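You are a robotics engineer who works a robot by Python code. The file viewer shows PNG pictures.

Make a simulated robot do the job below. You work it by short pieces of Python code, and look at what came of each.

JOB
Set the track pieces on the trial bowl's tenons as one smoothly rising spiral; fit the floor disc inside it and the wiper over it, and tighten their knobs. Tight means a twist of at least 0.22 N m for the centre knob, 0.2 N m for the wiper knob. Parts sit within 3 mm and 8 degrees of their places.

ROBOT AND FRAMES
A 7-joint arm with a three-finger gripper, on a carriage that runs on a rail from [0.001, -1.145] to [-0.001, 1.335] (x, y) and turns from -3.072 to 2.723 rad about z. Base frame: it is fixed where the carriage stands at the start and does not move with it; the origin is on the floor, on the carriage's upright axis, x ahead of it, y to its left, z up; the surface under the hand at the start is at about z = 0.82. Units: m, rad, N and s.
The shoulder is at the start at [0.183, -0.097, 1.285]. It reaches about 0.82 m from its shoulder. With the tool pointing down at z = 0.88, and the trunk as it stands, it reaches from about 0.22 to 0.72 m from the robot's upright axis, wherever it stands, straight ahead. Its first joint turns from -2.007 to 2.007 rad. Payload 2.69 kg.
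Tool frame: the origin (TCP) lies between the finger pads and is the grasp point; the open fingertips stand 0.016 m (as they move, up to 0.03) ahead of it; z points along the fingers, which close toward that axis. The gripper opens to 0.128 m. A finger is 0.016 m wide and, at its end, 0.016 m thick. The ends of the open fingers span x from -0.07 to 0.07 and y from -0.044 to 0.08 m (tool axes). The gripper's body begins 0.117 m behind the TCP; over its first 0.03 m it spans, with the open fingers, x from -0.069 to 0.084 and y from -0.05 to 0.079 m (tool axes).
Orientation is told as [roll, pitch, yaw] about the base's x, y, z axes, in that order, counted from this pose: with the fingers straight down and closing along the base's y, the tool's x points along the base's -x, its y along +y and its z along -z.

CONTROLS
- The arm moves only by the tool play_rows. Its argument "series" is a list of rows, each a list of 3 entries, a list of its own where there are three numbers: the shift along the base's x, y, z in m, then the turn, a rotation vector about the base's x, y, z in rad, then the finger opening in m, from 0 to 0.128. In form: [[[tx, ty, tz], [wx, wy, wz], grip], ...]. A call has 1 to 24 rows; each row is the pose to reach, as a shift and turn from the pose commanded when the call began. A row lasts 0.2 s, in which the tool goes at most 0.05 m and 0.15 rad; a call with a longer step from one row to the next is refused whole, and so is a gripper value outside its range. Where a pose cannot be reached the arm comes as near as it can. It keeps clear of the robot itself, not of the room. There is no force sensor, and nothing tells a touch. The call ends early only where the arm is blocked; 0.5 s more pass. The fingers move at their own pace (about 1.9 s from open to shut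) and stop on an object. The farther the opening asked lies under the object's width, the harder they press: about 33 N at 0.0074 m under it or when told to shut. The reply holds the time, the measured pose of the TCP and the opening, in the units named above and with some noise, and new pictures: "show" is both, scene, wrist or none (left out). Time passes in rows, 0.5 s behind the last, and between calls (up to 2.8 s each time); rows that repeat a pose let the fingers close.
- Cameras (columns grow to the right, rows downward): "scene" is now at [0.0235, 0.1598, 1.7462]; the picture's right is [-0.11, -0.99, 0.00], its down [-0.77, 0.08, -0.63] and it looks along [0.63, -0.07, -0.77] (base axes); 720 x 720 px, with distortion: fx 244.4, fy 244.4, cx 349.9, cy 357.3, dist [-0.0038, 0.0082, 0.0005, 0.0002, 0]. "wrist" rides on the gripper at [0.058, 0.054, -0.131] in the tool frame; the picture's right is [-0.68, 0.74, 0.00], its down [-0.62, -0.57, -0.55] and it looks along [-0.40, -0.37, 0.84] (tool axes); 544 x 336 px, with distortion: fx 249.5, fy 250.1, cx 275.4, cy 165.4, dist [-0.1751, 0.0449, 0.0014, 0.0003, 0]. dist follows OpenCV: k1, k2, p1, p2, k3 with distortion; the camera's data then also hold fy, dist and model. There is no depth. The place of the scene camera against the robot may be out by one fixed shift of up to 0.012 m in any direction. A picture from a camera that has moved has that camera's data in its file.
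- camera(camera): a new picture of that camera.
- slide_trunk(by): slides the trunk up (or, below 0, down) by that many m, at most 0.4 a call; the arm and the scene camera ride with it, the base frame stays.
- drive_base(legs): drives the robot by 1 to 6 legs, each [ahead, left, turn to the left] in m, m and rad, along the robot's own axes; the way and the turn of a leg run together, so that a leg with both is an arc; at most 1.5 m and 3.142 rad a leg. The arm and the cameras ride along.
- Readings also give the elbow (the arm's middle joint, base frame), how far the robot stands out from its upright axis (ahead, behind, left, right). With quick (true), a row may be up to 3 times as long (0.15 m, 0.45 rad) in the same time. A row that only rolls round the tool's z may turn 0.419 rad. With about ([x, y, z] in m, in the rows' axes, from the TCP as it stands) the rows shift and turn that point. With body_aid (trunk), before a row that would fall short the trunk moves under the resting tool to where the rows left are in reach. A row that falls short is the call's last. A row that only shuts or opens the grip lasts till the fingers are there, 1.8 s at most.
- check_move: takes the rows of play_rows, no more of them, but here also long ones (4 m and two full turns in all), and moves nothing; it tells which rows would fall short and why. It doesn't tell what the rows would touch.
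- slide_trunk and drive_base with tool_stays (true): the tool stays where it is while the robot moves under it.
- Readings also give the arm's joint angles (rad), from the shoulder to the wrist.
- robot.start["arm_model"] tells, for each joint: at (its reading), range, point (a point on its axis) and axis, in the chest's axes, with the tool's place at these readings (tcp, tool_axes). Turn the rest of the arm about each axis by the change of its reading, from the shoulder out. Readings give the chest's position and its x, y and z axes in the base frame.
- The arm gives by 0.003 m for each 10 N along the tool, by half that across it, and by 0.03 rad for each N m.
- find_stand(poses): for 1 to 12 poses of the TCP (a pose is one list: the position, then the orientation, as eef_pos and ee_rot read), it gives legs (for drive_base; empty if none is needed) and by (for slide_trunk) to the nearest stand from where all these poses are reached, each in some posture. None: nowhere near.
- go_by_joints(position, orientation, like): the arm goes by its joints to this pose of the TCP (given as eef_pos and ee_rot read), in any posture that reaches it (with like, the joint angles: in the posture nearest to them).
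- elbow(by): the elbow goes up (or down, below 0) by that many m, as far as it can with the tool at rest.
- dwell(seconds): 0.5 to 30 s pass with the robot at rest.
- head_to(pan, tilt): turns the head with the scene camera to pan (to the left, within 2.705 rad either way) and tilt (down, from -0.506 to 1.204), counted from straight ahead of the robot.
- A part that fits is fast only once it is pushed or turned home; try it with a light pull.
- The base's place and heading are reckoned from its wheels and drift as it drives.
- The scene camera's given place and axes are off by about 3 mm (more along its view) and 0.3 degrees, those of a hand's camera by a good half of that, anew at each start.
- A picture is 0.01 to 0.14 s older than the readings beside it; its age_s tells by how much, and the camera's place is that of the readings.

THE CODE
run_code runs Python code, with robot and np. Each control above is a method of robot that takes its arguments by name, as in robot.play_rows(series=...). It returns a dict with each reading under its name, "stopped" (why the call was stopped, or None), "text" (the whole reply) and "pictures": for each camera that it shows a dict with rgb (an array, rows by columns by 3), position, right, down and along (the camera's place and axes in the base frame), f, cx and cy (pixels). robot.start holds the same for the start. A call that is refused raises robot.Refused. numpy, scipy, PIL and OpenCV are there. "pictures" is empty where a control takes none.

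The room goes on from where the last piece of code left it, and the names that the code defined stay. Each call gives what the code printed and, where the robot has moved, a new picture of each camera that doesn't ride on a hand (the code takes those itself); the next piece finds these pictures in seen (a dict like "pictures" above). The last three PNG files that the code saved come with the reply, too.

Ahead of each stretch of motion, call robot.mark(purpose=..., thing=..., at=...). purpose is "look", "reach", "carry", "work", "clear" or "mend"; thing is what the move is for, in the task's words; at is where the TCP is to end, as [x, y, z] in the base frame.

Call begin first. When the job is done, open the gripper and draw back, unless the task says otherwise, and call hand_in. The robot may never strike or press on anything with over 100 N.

Request:
begin()

```text
The code runs in /workdir/runs/start0.
time_s: 0.0
eef_pos: [0.472, -0.2614, 1.34]
ee_rot: [0.001, -0.001, -0.001]
opening: 0.1282
joint angles: [0.668, -0.154, 0.236, 1.299, -0.642, 1.963, -1.157]
elbow: [0.2706, -0.1476, 1.5745]
trunk travel left (down, up): [-0.922, 0.068]
robot x, y, heading: [0.0006, -0.0002, -0.003]
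stands out: [0.553, 0.218, 1.545, 1.356]
chest position: [-0.0006, -0.0016, 1.3048]
chest axes: [[1.0, 0.0, 0.0], [0.0, 1.0, 0.0], [0.0, 0.0, 1.0]]
head pan, tilt: [-0.106, 0.885]
at 0 s; pictures: scene
```

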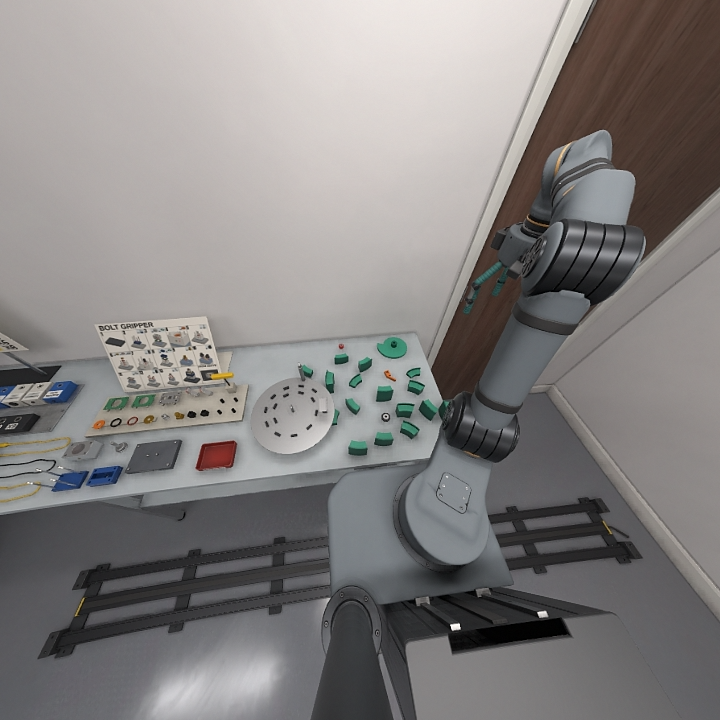

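```python
import cv2, json
from PIL import Image
st=robot.start
for k,v in st.items():
    if k not in('pictures','text'): print(k,v)
p=st['pictures']['scene']
print({k:v for k,v in p.items() if k!='rgb'})
im=Image.fromarray(p['rgb']).crop((230,310,470,480)).resize((1440,1020),Image.BICUBIC); im.save('a.png')
w=robot.camera(camera='wrist')
print(w.keys()); 
pw=w['pictures']['wrist']; print({k:v for k,v in pw.items() if k!='rgb'})
Image.fromarray(pw['rgb']).resize((1088,672),Image.BICUBIC).save('b.png')
print([m for m in dir(robot) if not m.startswith('_')])
```

```text
stopped None
time_s 0.0
eef_pos [0.472, -0.2614, 1.34]
ee_rot [0.001, -0.001, -0.001]
opening 0.1282
joint angles [0.668, -0.154, 0.236, 1.299, -0.642, 1.963, -1.157]
elbow [0.2706, -0.1476, 1.5745]
trunk travel left (down, up) [-0.922, 0.068]
robot x, y, heading [0.0006, -0.0002, -0.003]
stands out [0.553, 0.218, 1.545, 1.356]
chest position [-0.0006, -0.0016, 1.3048]
chest axes [[1.0, 0.0, 0.0], [0.0, 1.0, 0.0], [0.0, 0.0, 1.0]]
head pan, tilt [-0.106, 0.885]
arm_model {'at': [0.66811, -0.15289, 0.23475, 1.29887, -0.6428, 1.96402, -1.15785], 'range': [[-1.95477, 1.95477], [-2.35619, 2.35619], [-0.31416, 2.70526], [0.03491, 2.56563], [-2.86234, 2.86234], [-2.86234, 2.86234], [-3.00197, 3.00197]], 'point': [[0.06, 0.0, -0.1], [0.1832, -0.0973, -0.02], [0.1832, -0.0973, 0.0], [0.2711, -0.147, 0.2712], [0.3348, -0.1831, 0.309], [0.4727, -0.2611, 0.3149], [0.4727, -0.2611, 0.2449]], 'axis': [[0.0, 0.0, -1.0], [0.0, 0.0, -1.0], [0.4927, 0.8702, 0.0], [0.4927, 0.8702, 0.0], [0.8696, -0.4924, 0.0372], [0.7933, 0.3474, -0.5001], [0.0001, 0.0001, -1.0]], 'slides': [False, False, False, False, False, False, False], 'tcp': [0.4727, -0.2611, 0.0349], 'tool_axes': [[-1.0, 0.0001, -0.0001], [0.0001, 1.0, 0.0001], [0.0001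, 0.0001, -1.0]]}
{'position': array([0.0235, 0.1598, 1.7462]), 'right': array([-0.1065, -0.9943,  0.    ]), 'down': array([-0.7691,  0.0824, -0.6338]), 'along': array([ 0.6302, -0.0675, -0.7735]), 'f': 244.4, 'cx': 349.9, 'cy': 357.3, 'fy': 244.4, 'dist': array([-0.0038,  0.0082,  0.0005,  0.0002,  0.    ]), 'model': 'radial', 'age_s': 0.018}
dict_keys(['stopped', 'text', 'taken', 'pictures'])
{'position': array([ 0.4155, -0.2075,  1.47  ]), 'right': array([ 0.678 ,  0.7351, -0.0012]), 'down': array([ 0.6151, -0.5665,  0.5483]), 'along': array([ 0.4023, -0.3725, -0.8363]), 'f': 249.5, 'cx': 275.4, 'cy': 165.4, 'fy': 250.1, 'dist': array([-0.1751,  0.0449,  0.0014,  0.0003,  0.    ]), 'model': 'radial', 'age_s': 0.033}
['Refused', 'start']
at 0 s; pictures: a.png, b.png
```

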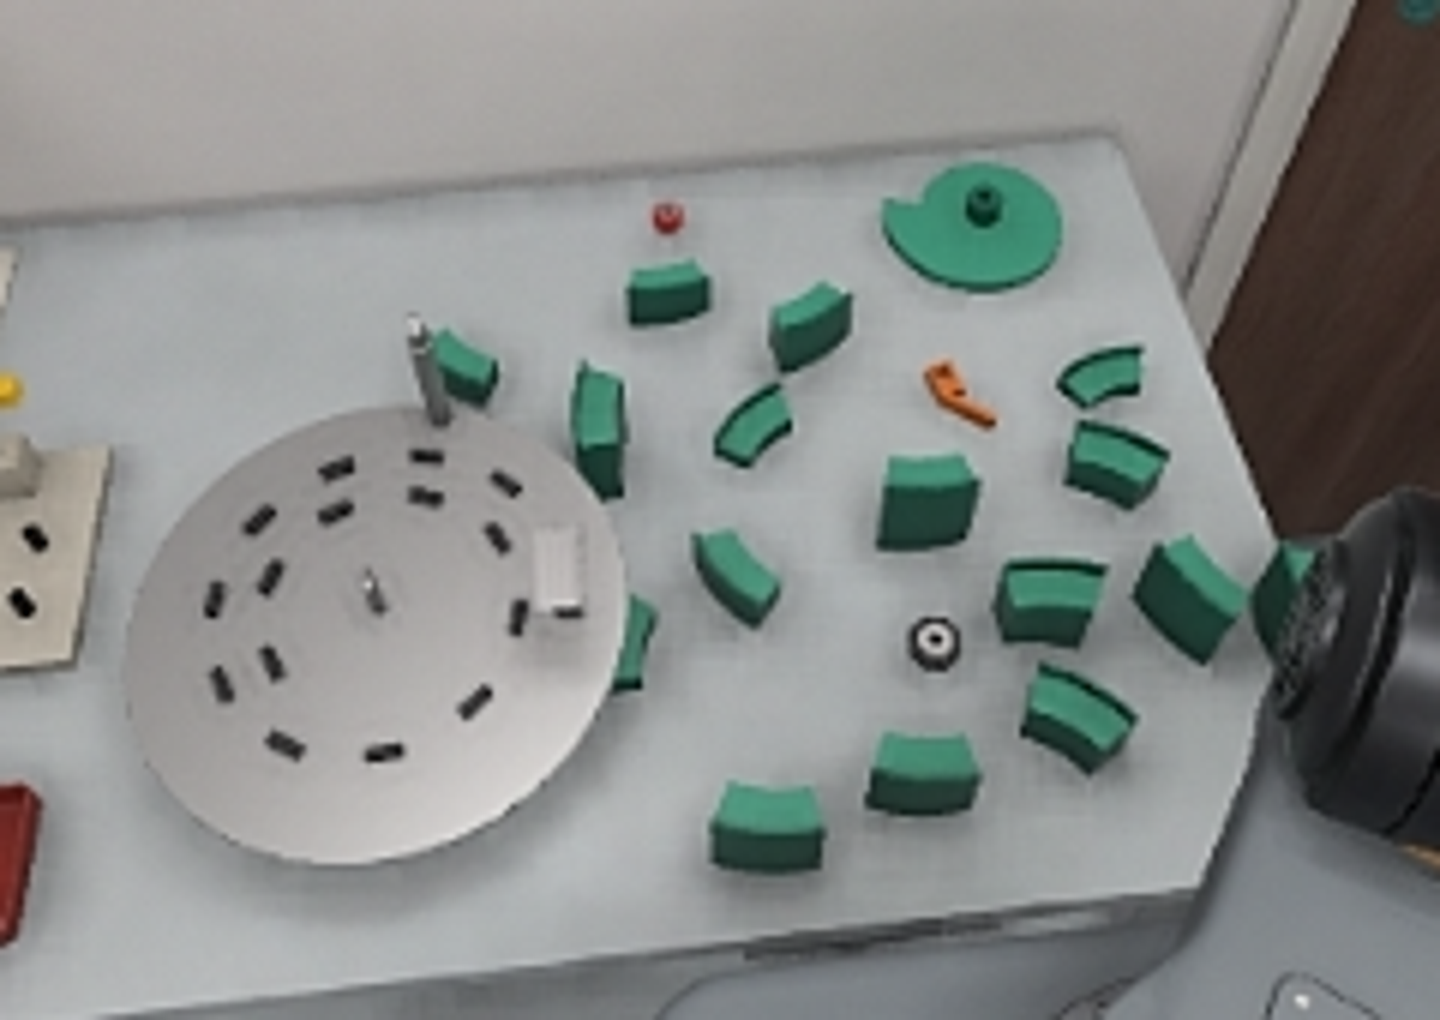

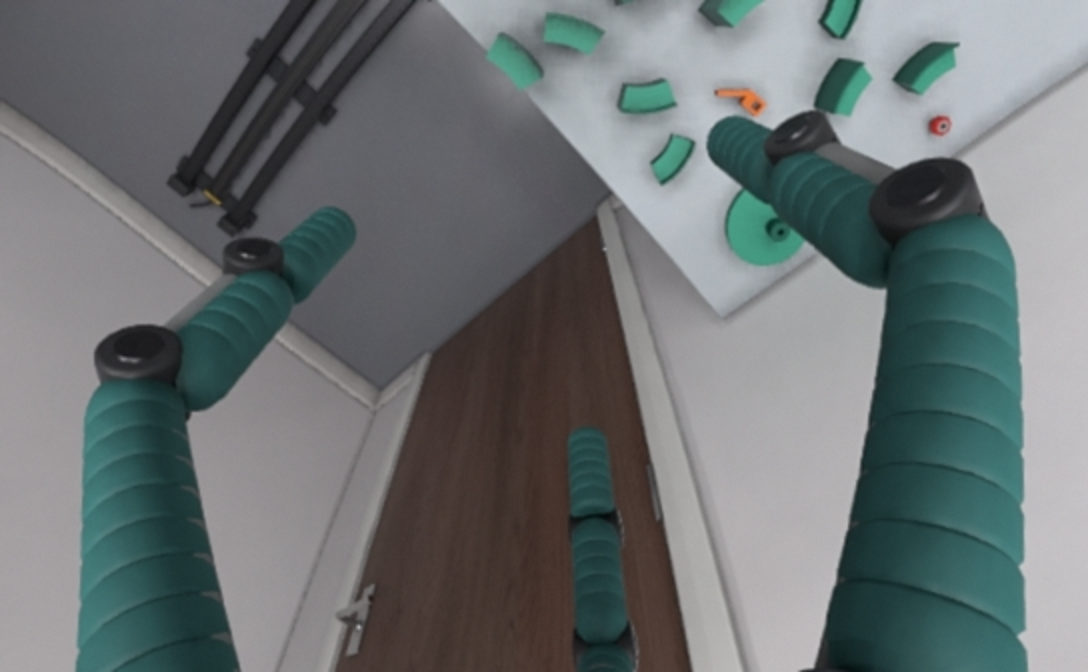

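```python
from scipy.spatial.transform import Rotation as Rot
import pickle, os
def Kmat(c): return np.array([[c['f'],0,c['cx']],[0,c.get('fy',c['f']),c['cy']],[0,0,1.]])
def Rcam(c):
    R=np.array([c['right'],c['down'],c['along']],float)
    u,s,vt=np.linalg.svd(R); return u@vt
def proj(c,P):
    P=np.atleast_2d(np.array(P,float)); q=(P-c['position'])@Rcam(c).T
    x=q[:,0]/q[:,2]; y=q[:,1]/q[:,2]; k1,k2,p1,p2,k3=c['dist']; r2=x*x+y*y
    rad=1+k1*r2+k2*r2**2+k3*r2**3
    xd=x*rad+2*p1*x*y+p2*(r2+2*x*x); yd=y*rad+p1*(r2+2*y*y)+2*p2*x*y
    return np.stack([c['f']*xd+c['cx'],c['fy']*yd+c['cy']],1)
def rays(c,uv):
    uv=np.atleast_2d(np.array(uv,float))
    n=cv2.undistortPointsIter(uv.reshape(-1,1,2),Kmat(c),np.array(c['dist'],float),None,None,(cv2.TERM_CRITERIA_COUNT|cv2.TERM_CRITERIA_EPS,50,1e-9)).reshape(-1,2)
    d=np.c_[n,np.ones(len(n))]@Rcam(c); return d/np.linalg.norm(d,axis=1,keepdims=True)
def onz(c,uv,z):
    d=rays(c,uv); t=(z-c['position'][2])/d[:,2]; return c['position']+d*t[:,None]
def tri(obs):
    A=np.zeros((3,3));b=np.zeros(3)
    for c,uv in obs:
        d=rays(c,uv)[0]; M=np.eye(3)-np.outer(d,d); A+=M; b+=M@c['position']
    P=np.linalg.solve(A,b); return P,[np.round(proj(c,P)[0]-uv,1) for c,uv in obs]
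PICS={'s0':p,'w0':pw}
np.set_printoptions(precision=4,suppress=True,linewidth=160)
def a2p(u,v): return (230+(u+.5)/6-.5,310+(v+.5)/6-.5)
for n,(u,v) in dict(red=(667,222),disc=(983,230),wiper=(950,395),knob=(934,648),p16=(767,850),p13=(1280,630),p6=(1102,380),p3=(465,385),p10=(633,660),tabcorner=(1110,135),tabfront=(1190,888),tabfront2=(300,985)).items():
    print(n,onz(p,a2p(u,v),0.82))
for z in (0.82,0.86,0.9,0.94):
    print(z,onz(p,[a2p(378,607),a2p(125,655),a2p(627,600),a2p(340,862),a2p(410,407)],z))
print(tri([(p,a2p(667,215)),(pw,(939/2,125/2))]))
print(tri([(p,a2p(983,195)),(pw,(779/2,231/2))]))
print(tri([(p,a2p(1112,135)),(pw,(724/2,316/2))]))
print(w['taken'], w['text'])
```

```text
red [[0.8531 0.1177 0.82  ]]
disc [[ 0.8157 -0.1465  0.82  ]]
wiper [[ 0.6519 -0.0841  0.82  ]]
knob [[ 0.447  -0.0304  0.82  ]]
p16 [[0.3252 0.0993 0.82  ]]
p13 [[ 0.4348 -0.2687  0.82  ]]
p6 [[ 0.6533 -0.2043  0.82  ]]
p3 [[0.7011 0.2872 0.82  ]]
p10 [[0.46   0.1735 0.82  ]]
tabcorner [[ 0.9148 -0.2839  0.82  ]]
tabfront [[ 0.2751 -0.1548  0.82  ]]
tabfront2 [[0.2771 0.3819 0.82  ]]
0.82 [[0.518  0.3464 0.82  ]
 [0.5003 0.5154 0.82  ]
 [0.505  0.1746 0.82  ]
 [0.3461 0.3626 0.82  ]
 [0.6849 0.329  0.82  ]]
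0.86 [[0.4967 0.3383 0.86  ]
 [0.4797 0.5    0.86  ]
 [0.4842 0.1739 0.86  ]
 [0.3321 0.3539 0.86  ]
 [0.6563 0.3217 0.86  ]]
0.9 [[0.4753 0.3303 0.9   ]
 [0.4591 0.4847 0.9   ]
 [0.4634 0.1733 0.9   ]
 [0.3182 0.3451 0.9   ]
 [0.6277 0.3144 0.9   ]]
0.94 [[0.4539 0.3222 0.94  ]
 [0.4385 0.4693 0.94  ]
 [0.4426 0.1726 0.94  ]
 [0.3043 0.3364 0.94  ]
 [0.5992 0.3071 0.94  ]]
(array([0.8341, 0.1161, 0.8405]), [array([0.5, 1.2]), array([2.3, 1.2])])
(array([ 0.803 , -0.1414,  0.8673]), [array([0.9, 1.4]), array([2.8, 1.4])])
(array([ 0.8776, -0.2733,  0.8492]), [array([0.8, 1.2]), array([2.2, 1.1])])
 taken
at 0 s; pictures: none, as the robot has not moved
```

```python
AM=st['arm_model']
Q0=np.array(AM['at']); PT=np.array(AM['point']); AX=np.array(AM['axis']); AX/=np.linalg.norm(AX,axis=1,keepdims=True)
RNG=np.array(AM['range'])
def fk(q,pts=False):
    R=np.eye(3); t=np.zeros(3); out=[]
    for i in range(7):
        out.append(R@PT[i]+t)
        Ri=Rot.from_rotvec(AX[i]*(q[i]-Q0[i])).as_matrix()
        t=t+R@(PT[i]-Ri@PT[i]); R=R@Ri
    P=R@np.array(AM['tcp'])+t; Rt=R@np.array(AM['tool_axes']).T
    return (P,Rt,out) if pts else (P,Rt)
R0=np.diag([-1.,1,-1])
def rpy2R(r): return Rot.from_euler('xyz',r).as_matrix()@R0
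def R2rpy(R): return Rot.from_matrix(R@R0.T).as_euler('xyz')
print(fk(st['joint angles']))
for pos in ([0.83,0.117,0.84],[0.80,-0.145,0.86],[0.76,0.11,0.86],[0.73,0.01,0.86],[0.70,0.287,0.86],[0.65,-0.2,0.85],[0.325,0.1,0.86],[0.6,0.35,0.95]):
    r=robot.find_stand(poses=[pos+[0,0,0]])
    print(pos,r['text'])
for pit in (-0.2,-0.35,-0.5):
    print(pit,robot.find_stand(poses=[[0.83,0.117,0.84,0,pit,0]])['text'])
```

```text
(array([ 0.4731, -0.2608,  0.0345]), array([[-1.    , -0.0008, -0.0004],
       [-0.0008,  1.    ,  0.0007],
       [ 0.0004,  0.0007, -1.    ]]))
[0.83, 0.117, 0.84] legs: None
by: None
[0.8, -0.145, 0.86] legs: None
by: None
[0.76, 0.11, 0.86] legs: None
by: None
[0.73, 0.01, 0.86] legs: None
by: None
[0.7, 0.287, 0.86] legs: [[-0.0003, 0.2261, 0.0], [0.0, 0.0, 0.524]]
by: -0.1
[0.65, -0.2, 0.85] legs: [[0.0002, -0.1489, 0.0], [0.0, 0.0, 0.262]]
by: -0.1
[0.325, 0.1, 0.86] legs: []
by: 0.0
[0.6, 0.35, 0.95] legs: [[-0.0003, 0.2261, 0.0], [0.0, 0.0, 0.262]]
by: 0.0
-0.2 legs: None
by: None
-0.35 legs: None
by: None
-0.5 legs: [[-0.0001, 0.0761, 0.0], [0.0, 0.0, 0.524]]
by: -0.2
at 0 s; pictures: scene
```

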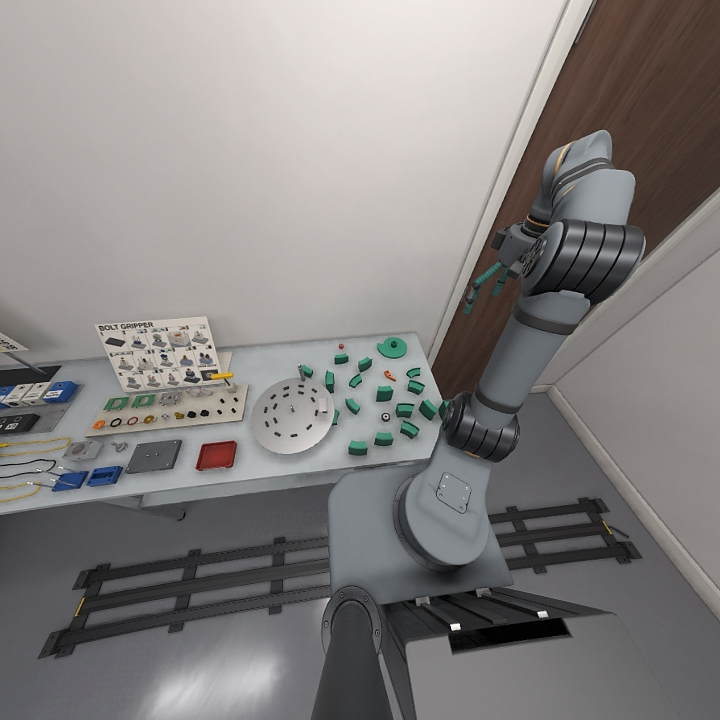

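```python
robot.mark(purpose='reach',thing='stand between the track pieces and the trial bowl',at=[0.472,-0.161,1.20])
r1=robot.drive_base(legs=[[0,0.10,0]])
print(r1['text']); PICS['s1']=r1['pictures']['scene']
PICS['w1']=robot.camera(camera='wrist')['pictures']['wrist']
r2=robot.slide_trunk(by=-0.14)
print(r2['text'])
PICS['s2']=robot.camera(camera='scene')['pictures']['scene']
PICS['w2']=robot.camera(camera='wrist')['pictures']['wrist']
def show(c,name,box=None,s=2):
    im=Image.fromarray(c['rgb'] if isinstance(c,dict) else c)
    if box: im=im.crop(box)
    im.resize((int(im.width*s),int(im.height*s)),Image.BICUBIC).save(name)
def avgpic(cam,n=4):
    cs=[robot.camera(camera=cam)['pictures'][cam] for i in range(n)]
    c=dict(cs[-1]); c['rgb']=np.clip(np.mean([x['rgb'].astype(float) for x in cs],0)+.5,0,255).astype(np.uint8)
    for k in('position','right','down','along'): c[k]=np.mean([x[k] for x in cs],0)
    c['sd']=np.std([x['position'] for x in cs],0)
    return c
PICS['s2']=avgpic('scene',6); print(PICS['s2']['sd'])
show(PICS['s2'],'a.png',(250,290,520,490),5)
show(PICS['w2'],'b.png')
```

```text
time_s: 1.6
eef_pos: [0.4723, -0.1575, 1.3401]
ee_rot: [0.001, -0.001, -0.001]
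opening: 0.1282
joint angles: [0.668, -0.154, 0.236, 1.299, -0.642, 1.963, -1.157]
elbow: [0.2709, -0.0485, 1.5751]
trunk travel left (down, up): [-0.922, 0.068]
robot x, y, heading: [-0.0, 0.1014, 0.005]
stands out: [0.553, 0.219, 1.443, 1.457]
chest position: [-0.0, 0.1012, 1.3053]
chest axes: [[1.0, 0.0002, 0.0], [-0.0002, 1.0, -0.0009], [0.0, 0.0009, 1.0]]
head pan, tilt: [-0.106, 0.885]
time_s: 3.8
eef_pos: [0.4733, -0.1581, 1.2008]
ee_rot: [0.001, -0.001, -0.001]
opening: 0.1282
joint angles: [0.663, -0.145, 0.232, 1.312, -0.635, 1.948, -1.152]
elbow: [0.2706, -0.0467, 1.4382]
trunk travel left (down, up): [-0.782, 0.208]
robot x, y, heading: [-0.0, 0.1017, 0.005]
stands out: [0.553, 0.219, 1.442, 1.458]
chest position: [0.0003, 0.1023, 1.1678]
chest axes: [[1.0, 0.0001, 0.0002], [-0.0001, 1.0, 0.0], [-0.0002, 0.0, 1.0]]
head pan, tilt: [-0.106, 0.885]
[0. 0. 0.]
at 4 s; pictures: scene, a.png, b.png
```

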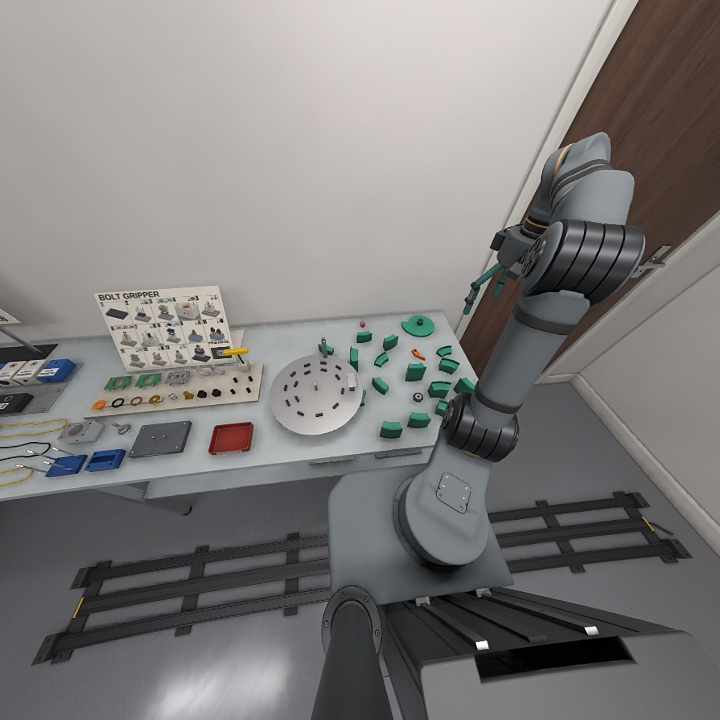

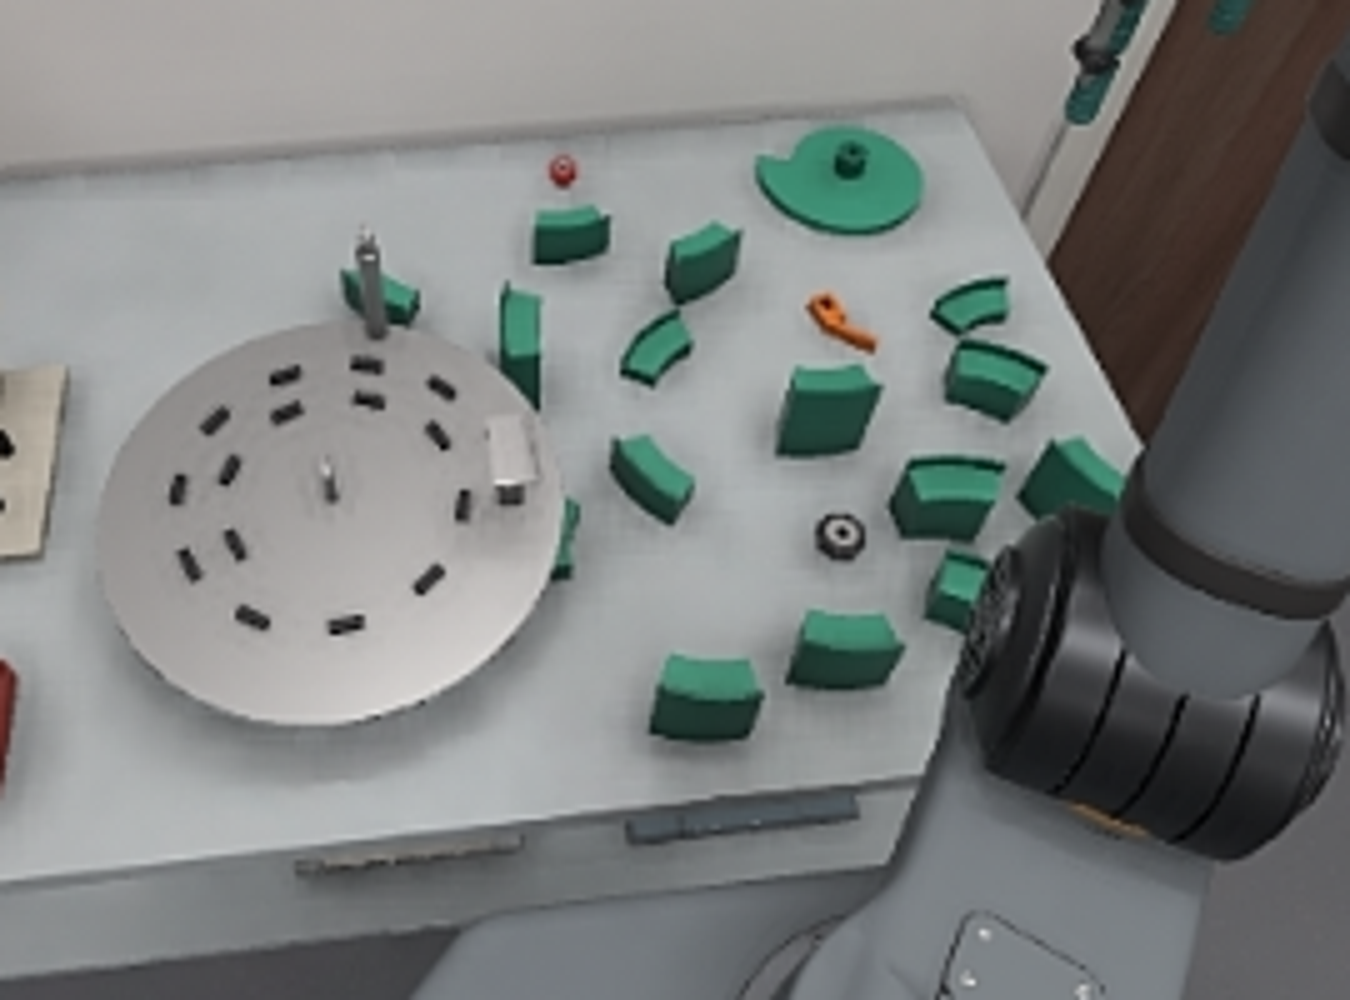

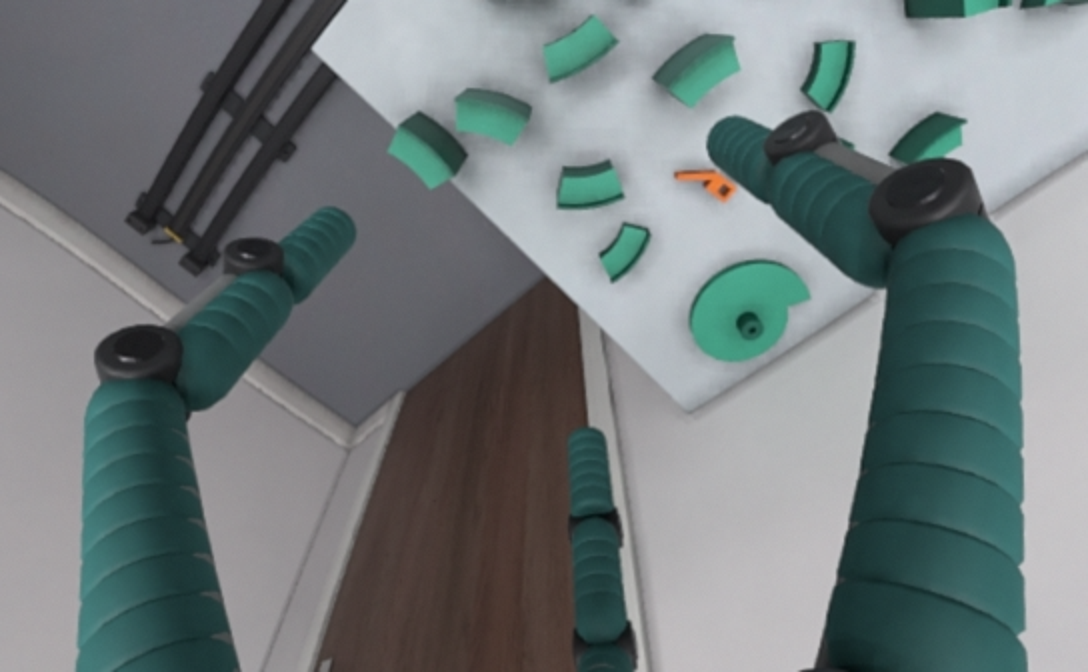

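```python
s2=PICS['s2']; w2=PICS['w2']; w1=PICS['w1']
def b2p(u,v): return (250+(u+.5)/5-.5,290+(v+.5)/5-.5)
def h(u,v): return ((u+.5)/2-.5,(v+.5)/2-.5)
print('post top',tri([(p,a2p(414,318)),(s2,b2p(365,231))]))
print('post base',tri([(p,a2p(440,420)),(s2,b2p(377,331))]))
print('stud base',tri([(p,a2p(378,607)),(s2,b2p(332,495))]))
print('tenon',tri([(p,a2p(384,752)),(s2,b2p(346,624))]))
print('tenon',tri([(p,a2p(215,600)),(s2,b2p(178,490))]))
print('block',tri([(p,a2p(560,568)),(s2,b2p(511,450))]))
print('corner w',tri([(pw,h(724,316)),(w2,h(691,412))]))
print('hub w',tri([(pw,h(779,231)),(w2,h(751,327))]))
print('wiper hole',tri([(pw,h(755,105)),(w2,h(724,189))]))
print('wiper hole',tri([(pw,h(755,105)),(w2,h(724,189)),(s2,b2p(825,302)),(p,a2p(942,372))]))
a=robot.camera(camera='wrist')['pictures']['wrist']; b=robot.camera(camera='wrist')['pictures']['wrist']
print(np.abs(a['rgb'].astype(int)-b['rgb']).mean(), a['position'],b['position'])
print({k:v for k,v in r2.items() if k not in('text','pictures')})
```

```text
post top (array([0.6198, 0.2934, 1.007 ]), [array([0.2, 0.2]), array([-0.2, -0.2])])
post base (array([0.6045, 0.2916, 0.9155]), [array([-0.2, -0.2]), array([0.2, 0.2])])
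stud base (array([0.4698, 0.3283, 0.9107]), [array([-0., -0.]), array([0., 0.])])
tenon (array([0.3779, 0.322 , 0.9049]), [array([-0., -0.]), array([0., 0.])])
tenon (array([0.4901, 0.4329, 0.9024]), [array([-0.1, -0. ]), array([0.1, 0. ])])
block (array([0.4505, 0.2102, 0.9735]), [array([-0.1, -0.1]), array([0.1, 0.1])])
corner w (array([ 0.8883, -0.2787,  0.8231]), [array([0.3, 0.1]), array([-0.4, -0.1])])
hub w (array([ 0.8132, -0.1425,  0.8352]), [array([-0., -0.]), array([0.1, 0. ])])
wiper hole (array([ 0.651 , -0.0753,  0.822 ]), [array([0.2, 0.1]), array([-0.2, -0.1])])
wiper hole (array([ 0.6452, -0.0757,  0.8505]), [array([3. , 0.1]), array([2.3, 2.3]), array([1.1, 1.1]), array([0.6, 1.3])])
8.68373599439776 [ 0.415  -0.1052  1.3301] [ 0.415  -0.1052  1.3301]
{'stopped': None, 'time_s': 3.8, 'eef_pos': [0.4733, -0.1581, 1.2008], 'ee_rot': [0.001, -0.001, -0.001], 'opening': 0.1282, 'joint angles': [0.663, -0.145, 0.232, 1.312, -0.635, 1.948, -1.152], 'elbow': [0.2706, -0.0467, 1.4382], 'trunk travel left (down, up)': [-0.782, 0.208], 'robot x, y, heading': [-0.0, 0.1017, 0.005], 'stands out': [0.553, 0.219, 1.442, 1.458], 'chest position': [0.0003, 0.1023, 1.1678], 'chest axes': [[1.0, 0.0001, 0.0002], [-0.0001, 1.0, 0.0], [-0.0002, 0.0, 1.0]], 'head pan, tilt': [-0.106, 0.885]}
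at 4 s; pictures: none, as the robot has not moved
```

```python
class S: pass
S.pos=np.array([0.4727,-0.1592,1.2003]); S.R=rpy2R([0,0,0.0]); S.g=0.128; S.last=r2
def Rz(a): return Rot.from_euler('z',a).as_matrix()
def Ryaw(deg): return rpy2R([0,0,np.radians(deg)])
def wpic(name,n=8):
    c=avgpic('wrist',n); c['eef']=np.array(S.last['eef_pos']); c['rot']=np.array(S.last['ee_rot']); c['open']=S.last['opening']
    c['cpos']=S.pos.copy(); c['cR']=S.R.copy(); c['q']=np.array(S.last['joint angles']); c['base']=np.array(S.last['robot x, y, heading']); c['chest']=np.array(S.last['chest position'])
    PICS[name]=c; return c
def path_rows(wps,v=0.04,wv=0.13,ease=True,nmin=1):
    """wps: list of (pos,R or rotvec-from-start,grip). smooth path through them from commanded pose"""
    P=[S.pos]+[np.array(w[0],float) for w in wps]; G=[S.g]+[w[2] for w in wps]
    Rs=[S.R]+[w[1] for w in wps]
    dense=[];cost=[0]
    for i in range(len(wps)):
        rv=Rot.from_matrix(Rs[i+1]@Rs[i].T).as_rotvec()
        vv=wps[i][3] if len(wps[i])>3 else v
        c=max(np.linalg.norm(P[i+1]-P[i])/vv,np.linalg.norm(rv)/wv,1e-6)
        cost.append(cost[-1]+c); dense.append(rv)
    T=cost[-1]; n=max(nmin,int(np.ceil(T+(1.0 if ease and T>2 else 0))))
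    if ease and n>=4:
        wgt=np.ones(n); wgt[0]=wgt[-1]=0.5; ss=np.cumsum(wgt)/wgt.sum()*T
    else: ss=np.arange(1,n+1)/n*T
    out=[]
    for s in ss:
        i=min(np.searchsorted(cost,s-1e-9)-1,len(wps)-1); i=max(i,0); f=(s-cost[i])/(cost[i+1]-cost[i])
        out.append((P[i]+f*(P[i+1]-P[i]),Rot.from_rotvec(dense[i]*f).as_matrix()@Rs[i],G[i+1]))
    return out
def to_series(rows):
    return [[[float(x) for x in (q-S.pos)],[float(x) for x in Rot.from_matrix(R@S.R.T).as_rotvec()],float(g)] for q,R,g in rows]
def check(rows):
    idx=np.unique(np.linspace(0,len(rows)-1,min(24,len(rows))).round().astype(int))
    return robot.check_move(series=to_series([rows[i] for i in idx]))
LOG=[]
def play(rows,**kw):
    nch=int(np.ceil(len(rows)/24)); 
    for ch in np.array_split(np.arange(len(rows)),nch):
        rr=[rows[i] for i in ch]
        r=robot.play_rows(series=to_series(rr),**kw); S.last=r
        S.pos,S.R,S.g=rr[-1][0].copy(),rr[-1][1].copy(),rr[-1][2]
        LOG.append((r['time_s'],S.pos.copy(),np.array(r['eef_pos']),r['opening'],r['stopped']))
        if r['stopped']:
            print('STOPPED',r['text']); raise RuntimeError('stopped')
    e=np.array(r['eef_pos'])-S.pos; er=Rot.from_matrix(rpy2R(r['ee_rot'])@S.R.T).as_rotvec()
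    print('t',r['time_s'],'pos',r['eef_pos'],'err mm',np.round(e*1e3,1),'rot err deg',np.round(np.degrees(er),1),'open',r['opening'],'q',r['joint angles'],'chest z',r['chest position'][2])
    return r
def go(wps,**kw): return play(path_rows(wps,**kw))
wpic('w2')
rows=path_rows([([0.54,-0.09,1.03],Ryaw(-47),0.128)])
print(check(rows)['text'])
robot.mark(purpose='look',thing='track pieces',at=[0.54,-0.09,1.03])
play(rows); c=wpic('v1'); show(c,'a.png',s=2.5); print(c['position'],c['along'])
```

```text
every row is in reach
t 5.8 pos [0.5415, -0.09, 1.0301] err mm [1.5 0.  0.1] rot err deg [0.1 0.2 0.1] open 0.1282 q [0.368, 0.017, 0.424, 1.759, -0.307, 1.127, 0.129] chest z 1.1678
[ 0.5418 -0.0089  1.1608] [ 0.0018 -0.5488 -0.836 ]
at 6 s; pictures: scene, a.png
```

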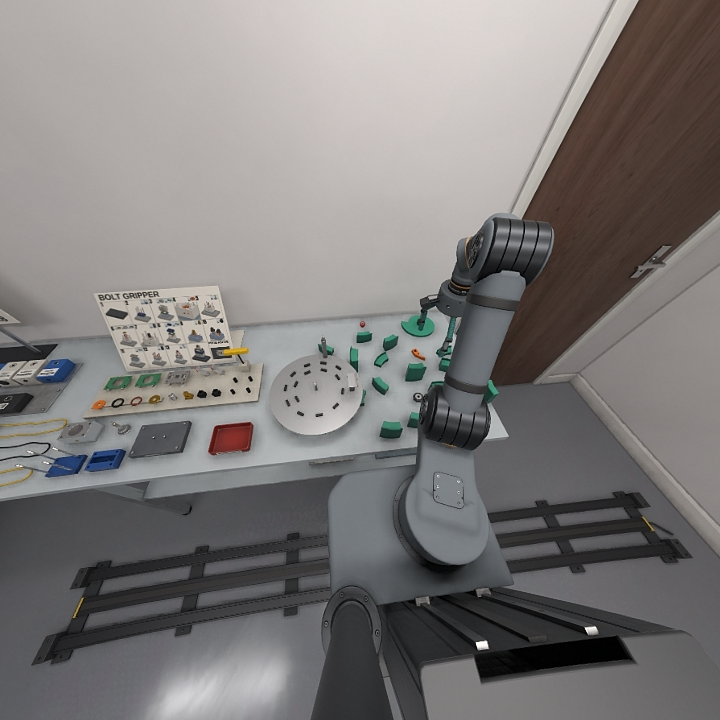

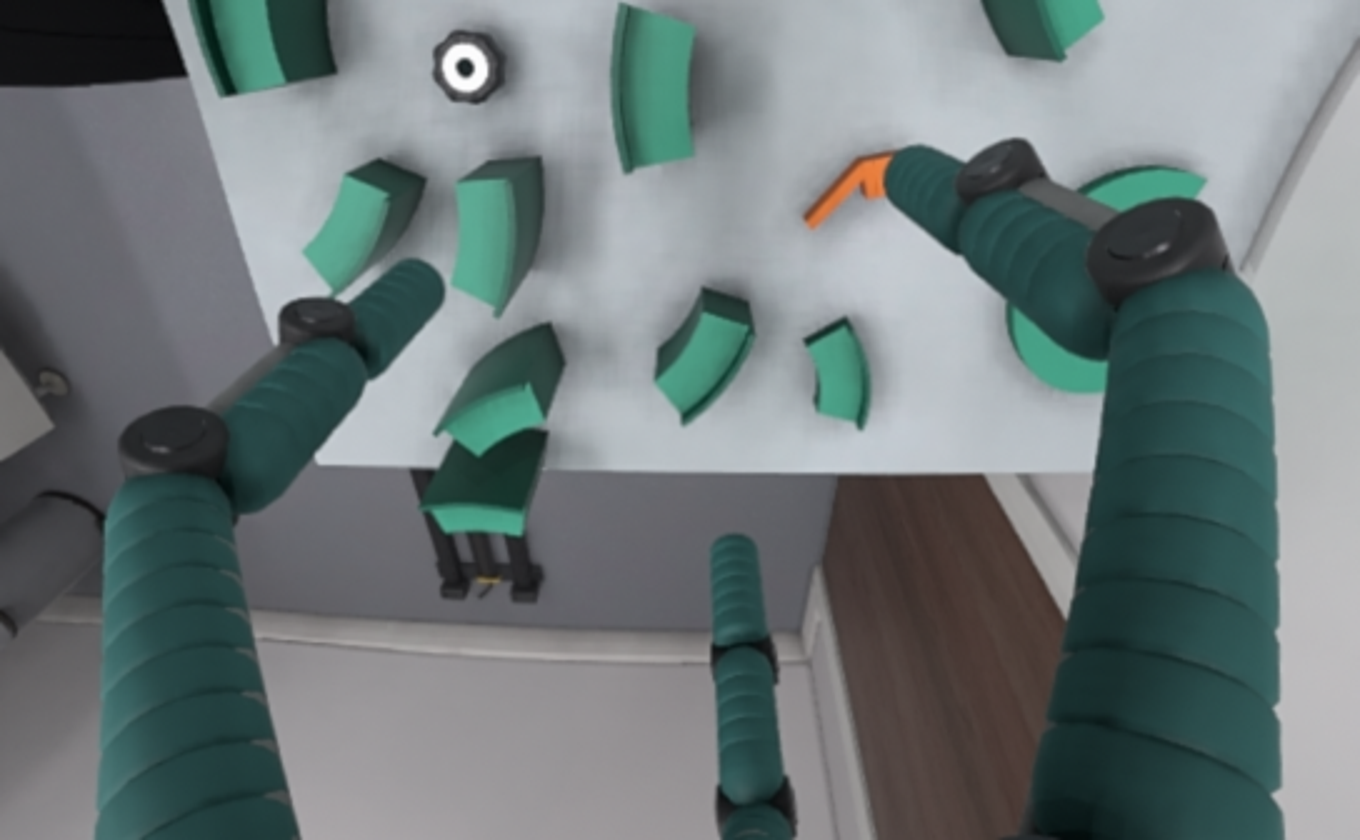

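```python
robot.mark(purpose='look',thing='track pieces',at=[0.56,0.05,1.03])
go([([0.56,0.05,1.03],Ryaw(-47),0.128)]); c=wpic('v2'); show(c,'a.png',s=2.5)
robot.mark(purpose='look',thing='track pieces and the trial bowl',at=[0.56,0.19,1.08])
go([([0.56,0.19,1.08],Ryaw(-47),0.128)]); c=wpic('v3'); show(c,'b.png',s=2.5)
```

```text
t 7.4 pos [0.5586, 0.0509, 1.0295] err mm [-1.4  0.9 -0.5] rot err deg [0.  0.2 0.2] open 0.1282 q [0.131, -0.04, 0.379, 1.836, -0.295, 1.087, 0.433] chest z 1.1678
t 8.8 pos [0.5599, 0.1903, 1.0812] err mm [-0.1  0.3  1.2] rot err deg [-0.1  0.2  0.2] open 0.1282 q [-0.099, -0.112, 0.328, 1.681, -0.379, 1.339, 0.653] chest z 1.1678
at 9 s; pictures: scene, a.png, b.png
```

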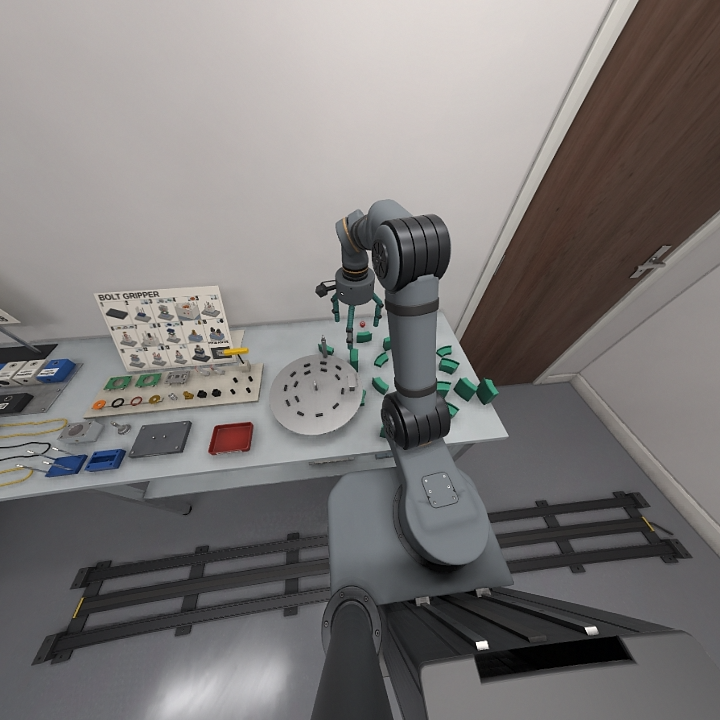

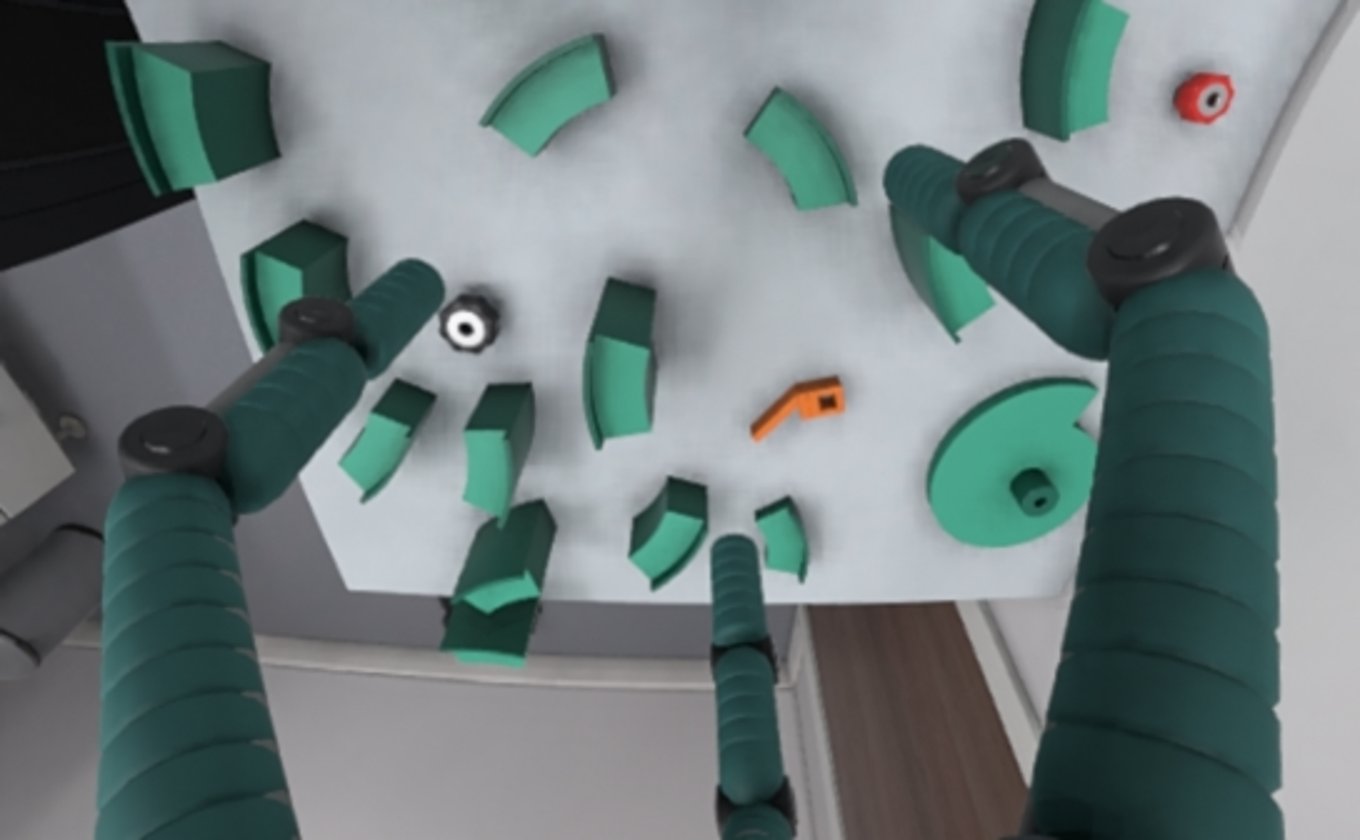

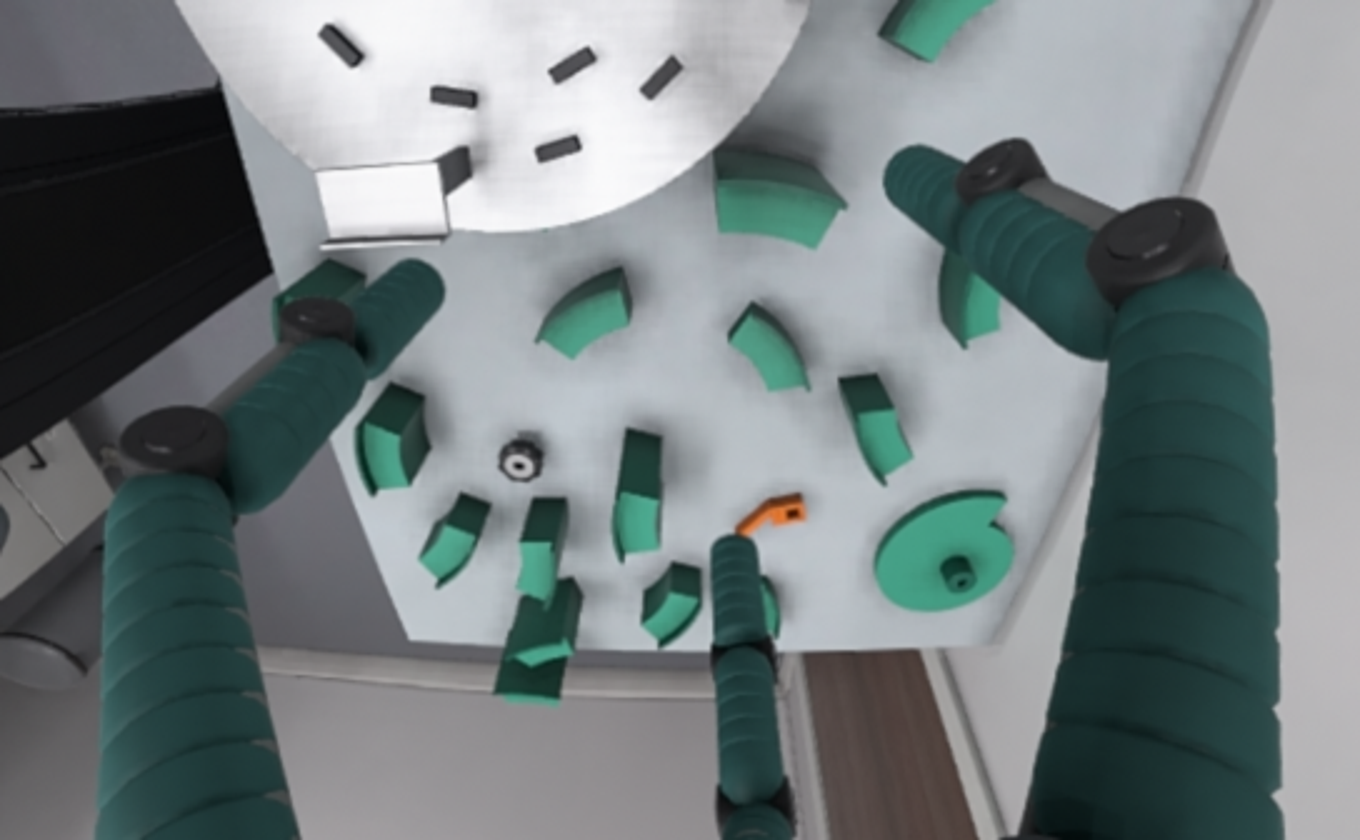

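```python
robot.mark(purpose='look',thing="trial bowl's tenons",at=[0.52,0.39,1.08])
rows=path_rows([([0.52,0.39,1.08],Ryaw(-47),0.128)]); print(check(rows)['text'])
play(rows); c=wpic('v4',12); show(c,'a.png',s=2.5)
```

```text
every row is in reach
t 10.5 pos [0.5206, 0.3892, 1.0786] err mm [ 0.6 -0.8 -1.4] rot err deg [-0.1  0.2  0.2] open 0.1282 q [-0.424, -0.188, 0.459, 1.48, -0.41, 1.429, 1.021] chest z 1.1678
at 11 s; pictures: scene, a.png
```

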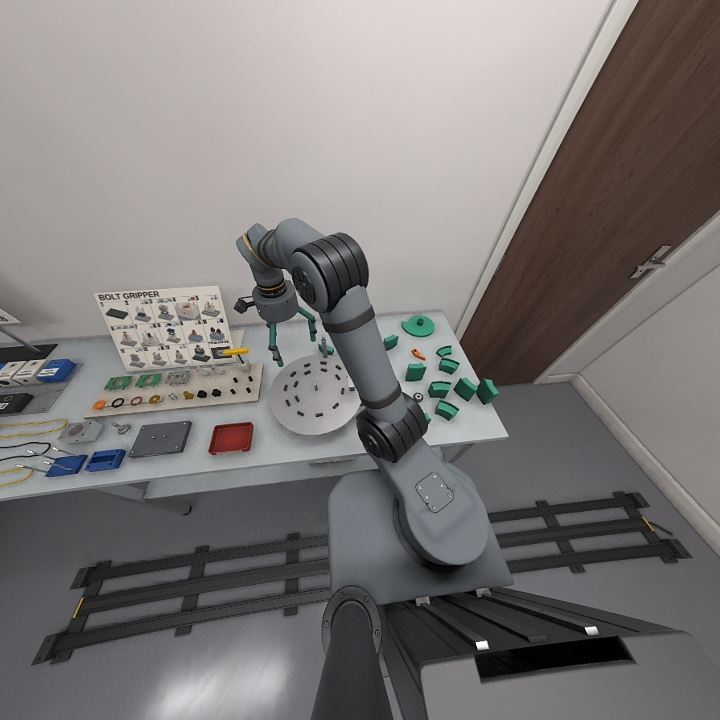

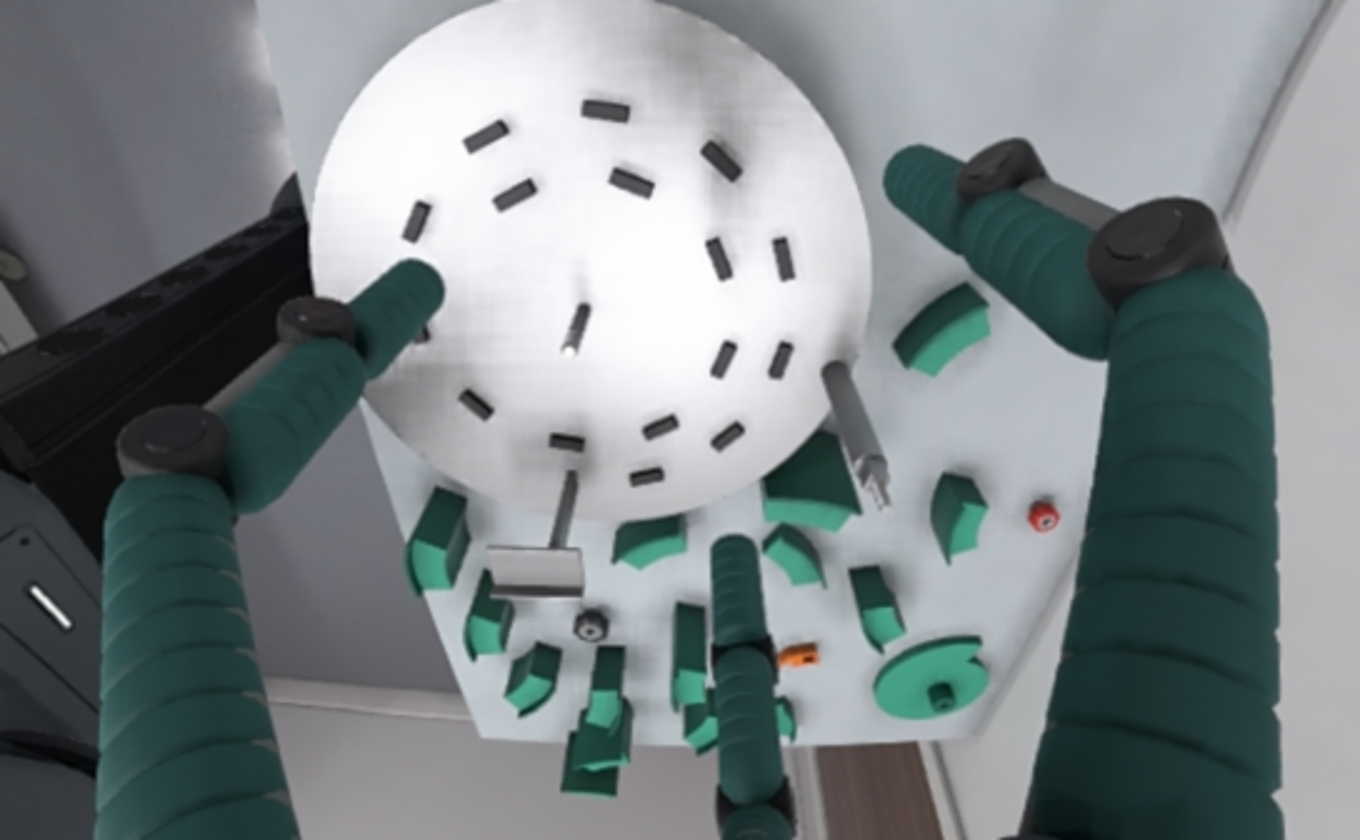

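```python
def crop(c,box,s,gamma=1.0):
    im=c['rgb'] if isinstance(c,dict) else c
    x0,y0,x1,y1=[int(round(b)) for b in box]
    pad=200; im=cv2.copyMakeBorder(im,pad,pad,pad,pad,cv2.BORDER_CONSTANT)
    o=cv2.resize(im[y0+pad:y1+pad,x0+pad:x1+pad],None,fx=s,fy=s,interpolation=cv2.INTER_CUBIC)
    if gamma!=1: o=(255*(o/255.)**gamma).astype(np.uint8)
    return o
def tile(ims,name,nc=3):
    hh=max(i.shape[0] for i in ims); ww=max(i.shape[1] for i in ims); nr=int(np.ceil(len(ims)/nc))
    o=np.zeros((nr*hh,min(nc,len(ims))*ww,3),np.uint8)
    for k,i in enumerate(ims): o[(k//nc)*hh:(k//nc)*hh+i.shape[0],(k%nc)*ww:(k%nc)*ww+i.shape[1]]=i
    Image.fromarray(o).save(name)
v1,v2,v3,v4=[PICS[k] for k in('v1','v2','v3','v4')]
tile([crop(v2,(35,5,125,95),6,.7),crop(v2,(205,100,295,190),6,.7),crop(v1,(155,50,245,140),6,.7),crop(v1,(240,100,360,190),4.5,.7),crop(v3,(270,35,360,125),6,.7),crop(v2,(280,20,370,110),6,.7)],'a.png')
tile([crop(v4,(180,100,270,190),6),crop(v4,(300,130,390,220),6),crop(v4,(180,170,270,260),6),crop(v3,(115,25,205,115),6),crop(v2,(275,120,365,210),6),crop(v3,(335,175,425,265),6)],'b.png')
```

```text
at 11 s; pictures: a.png, b.png
```

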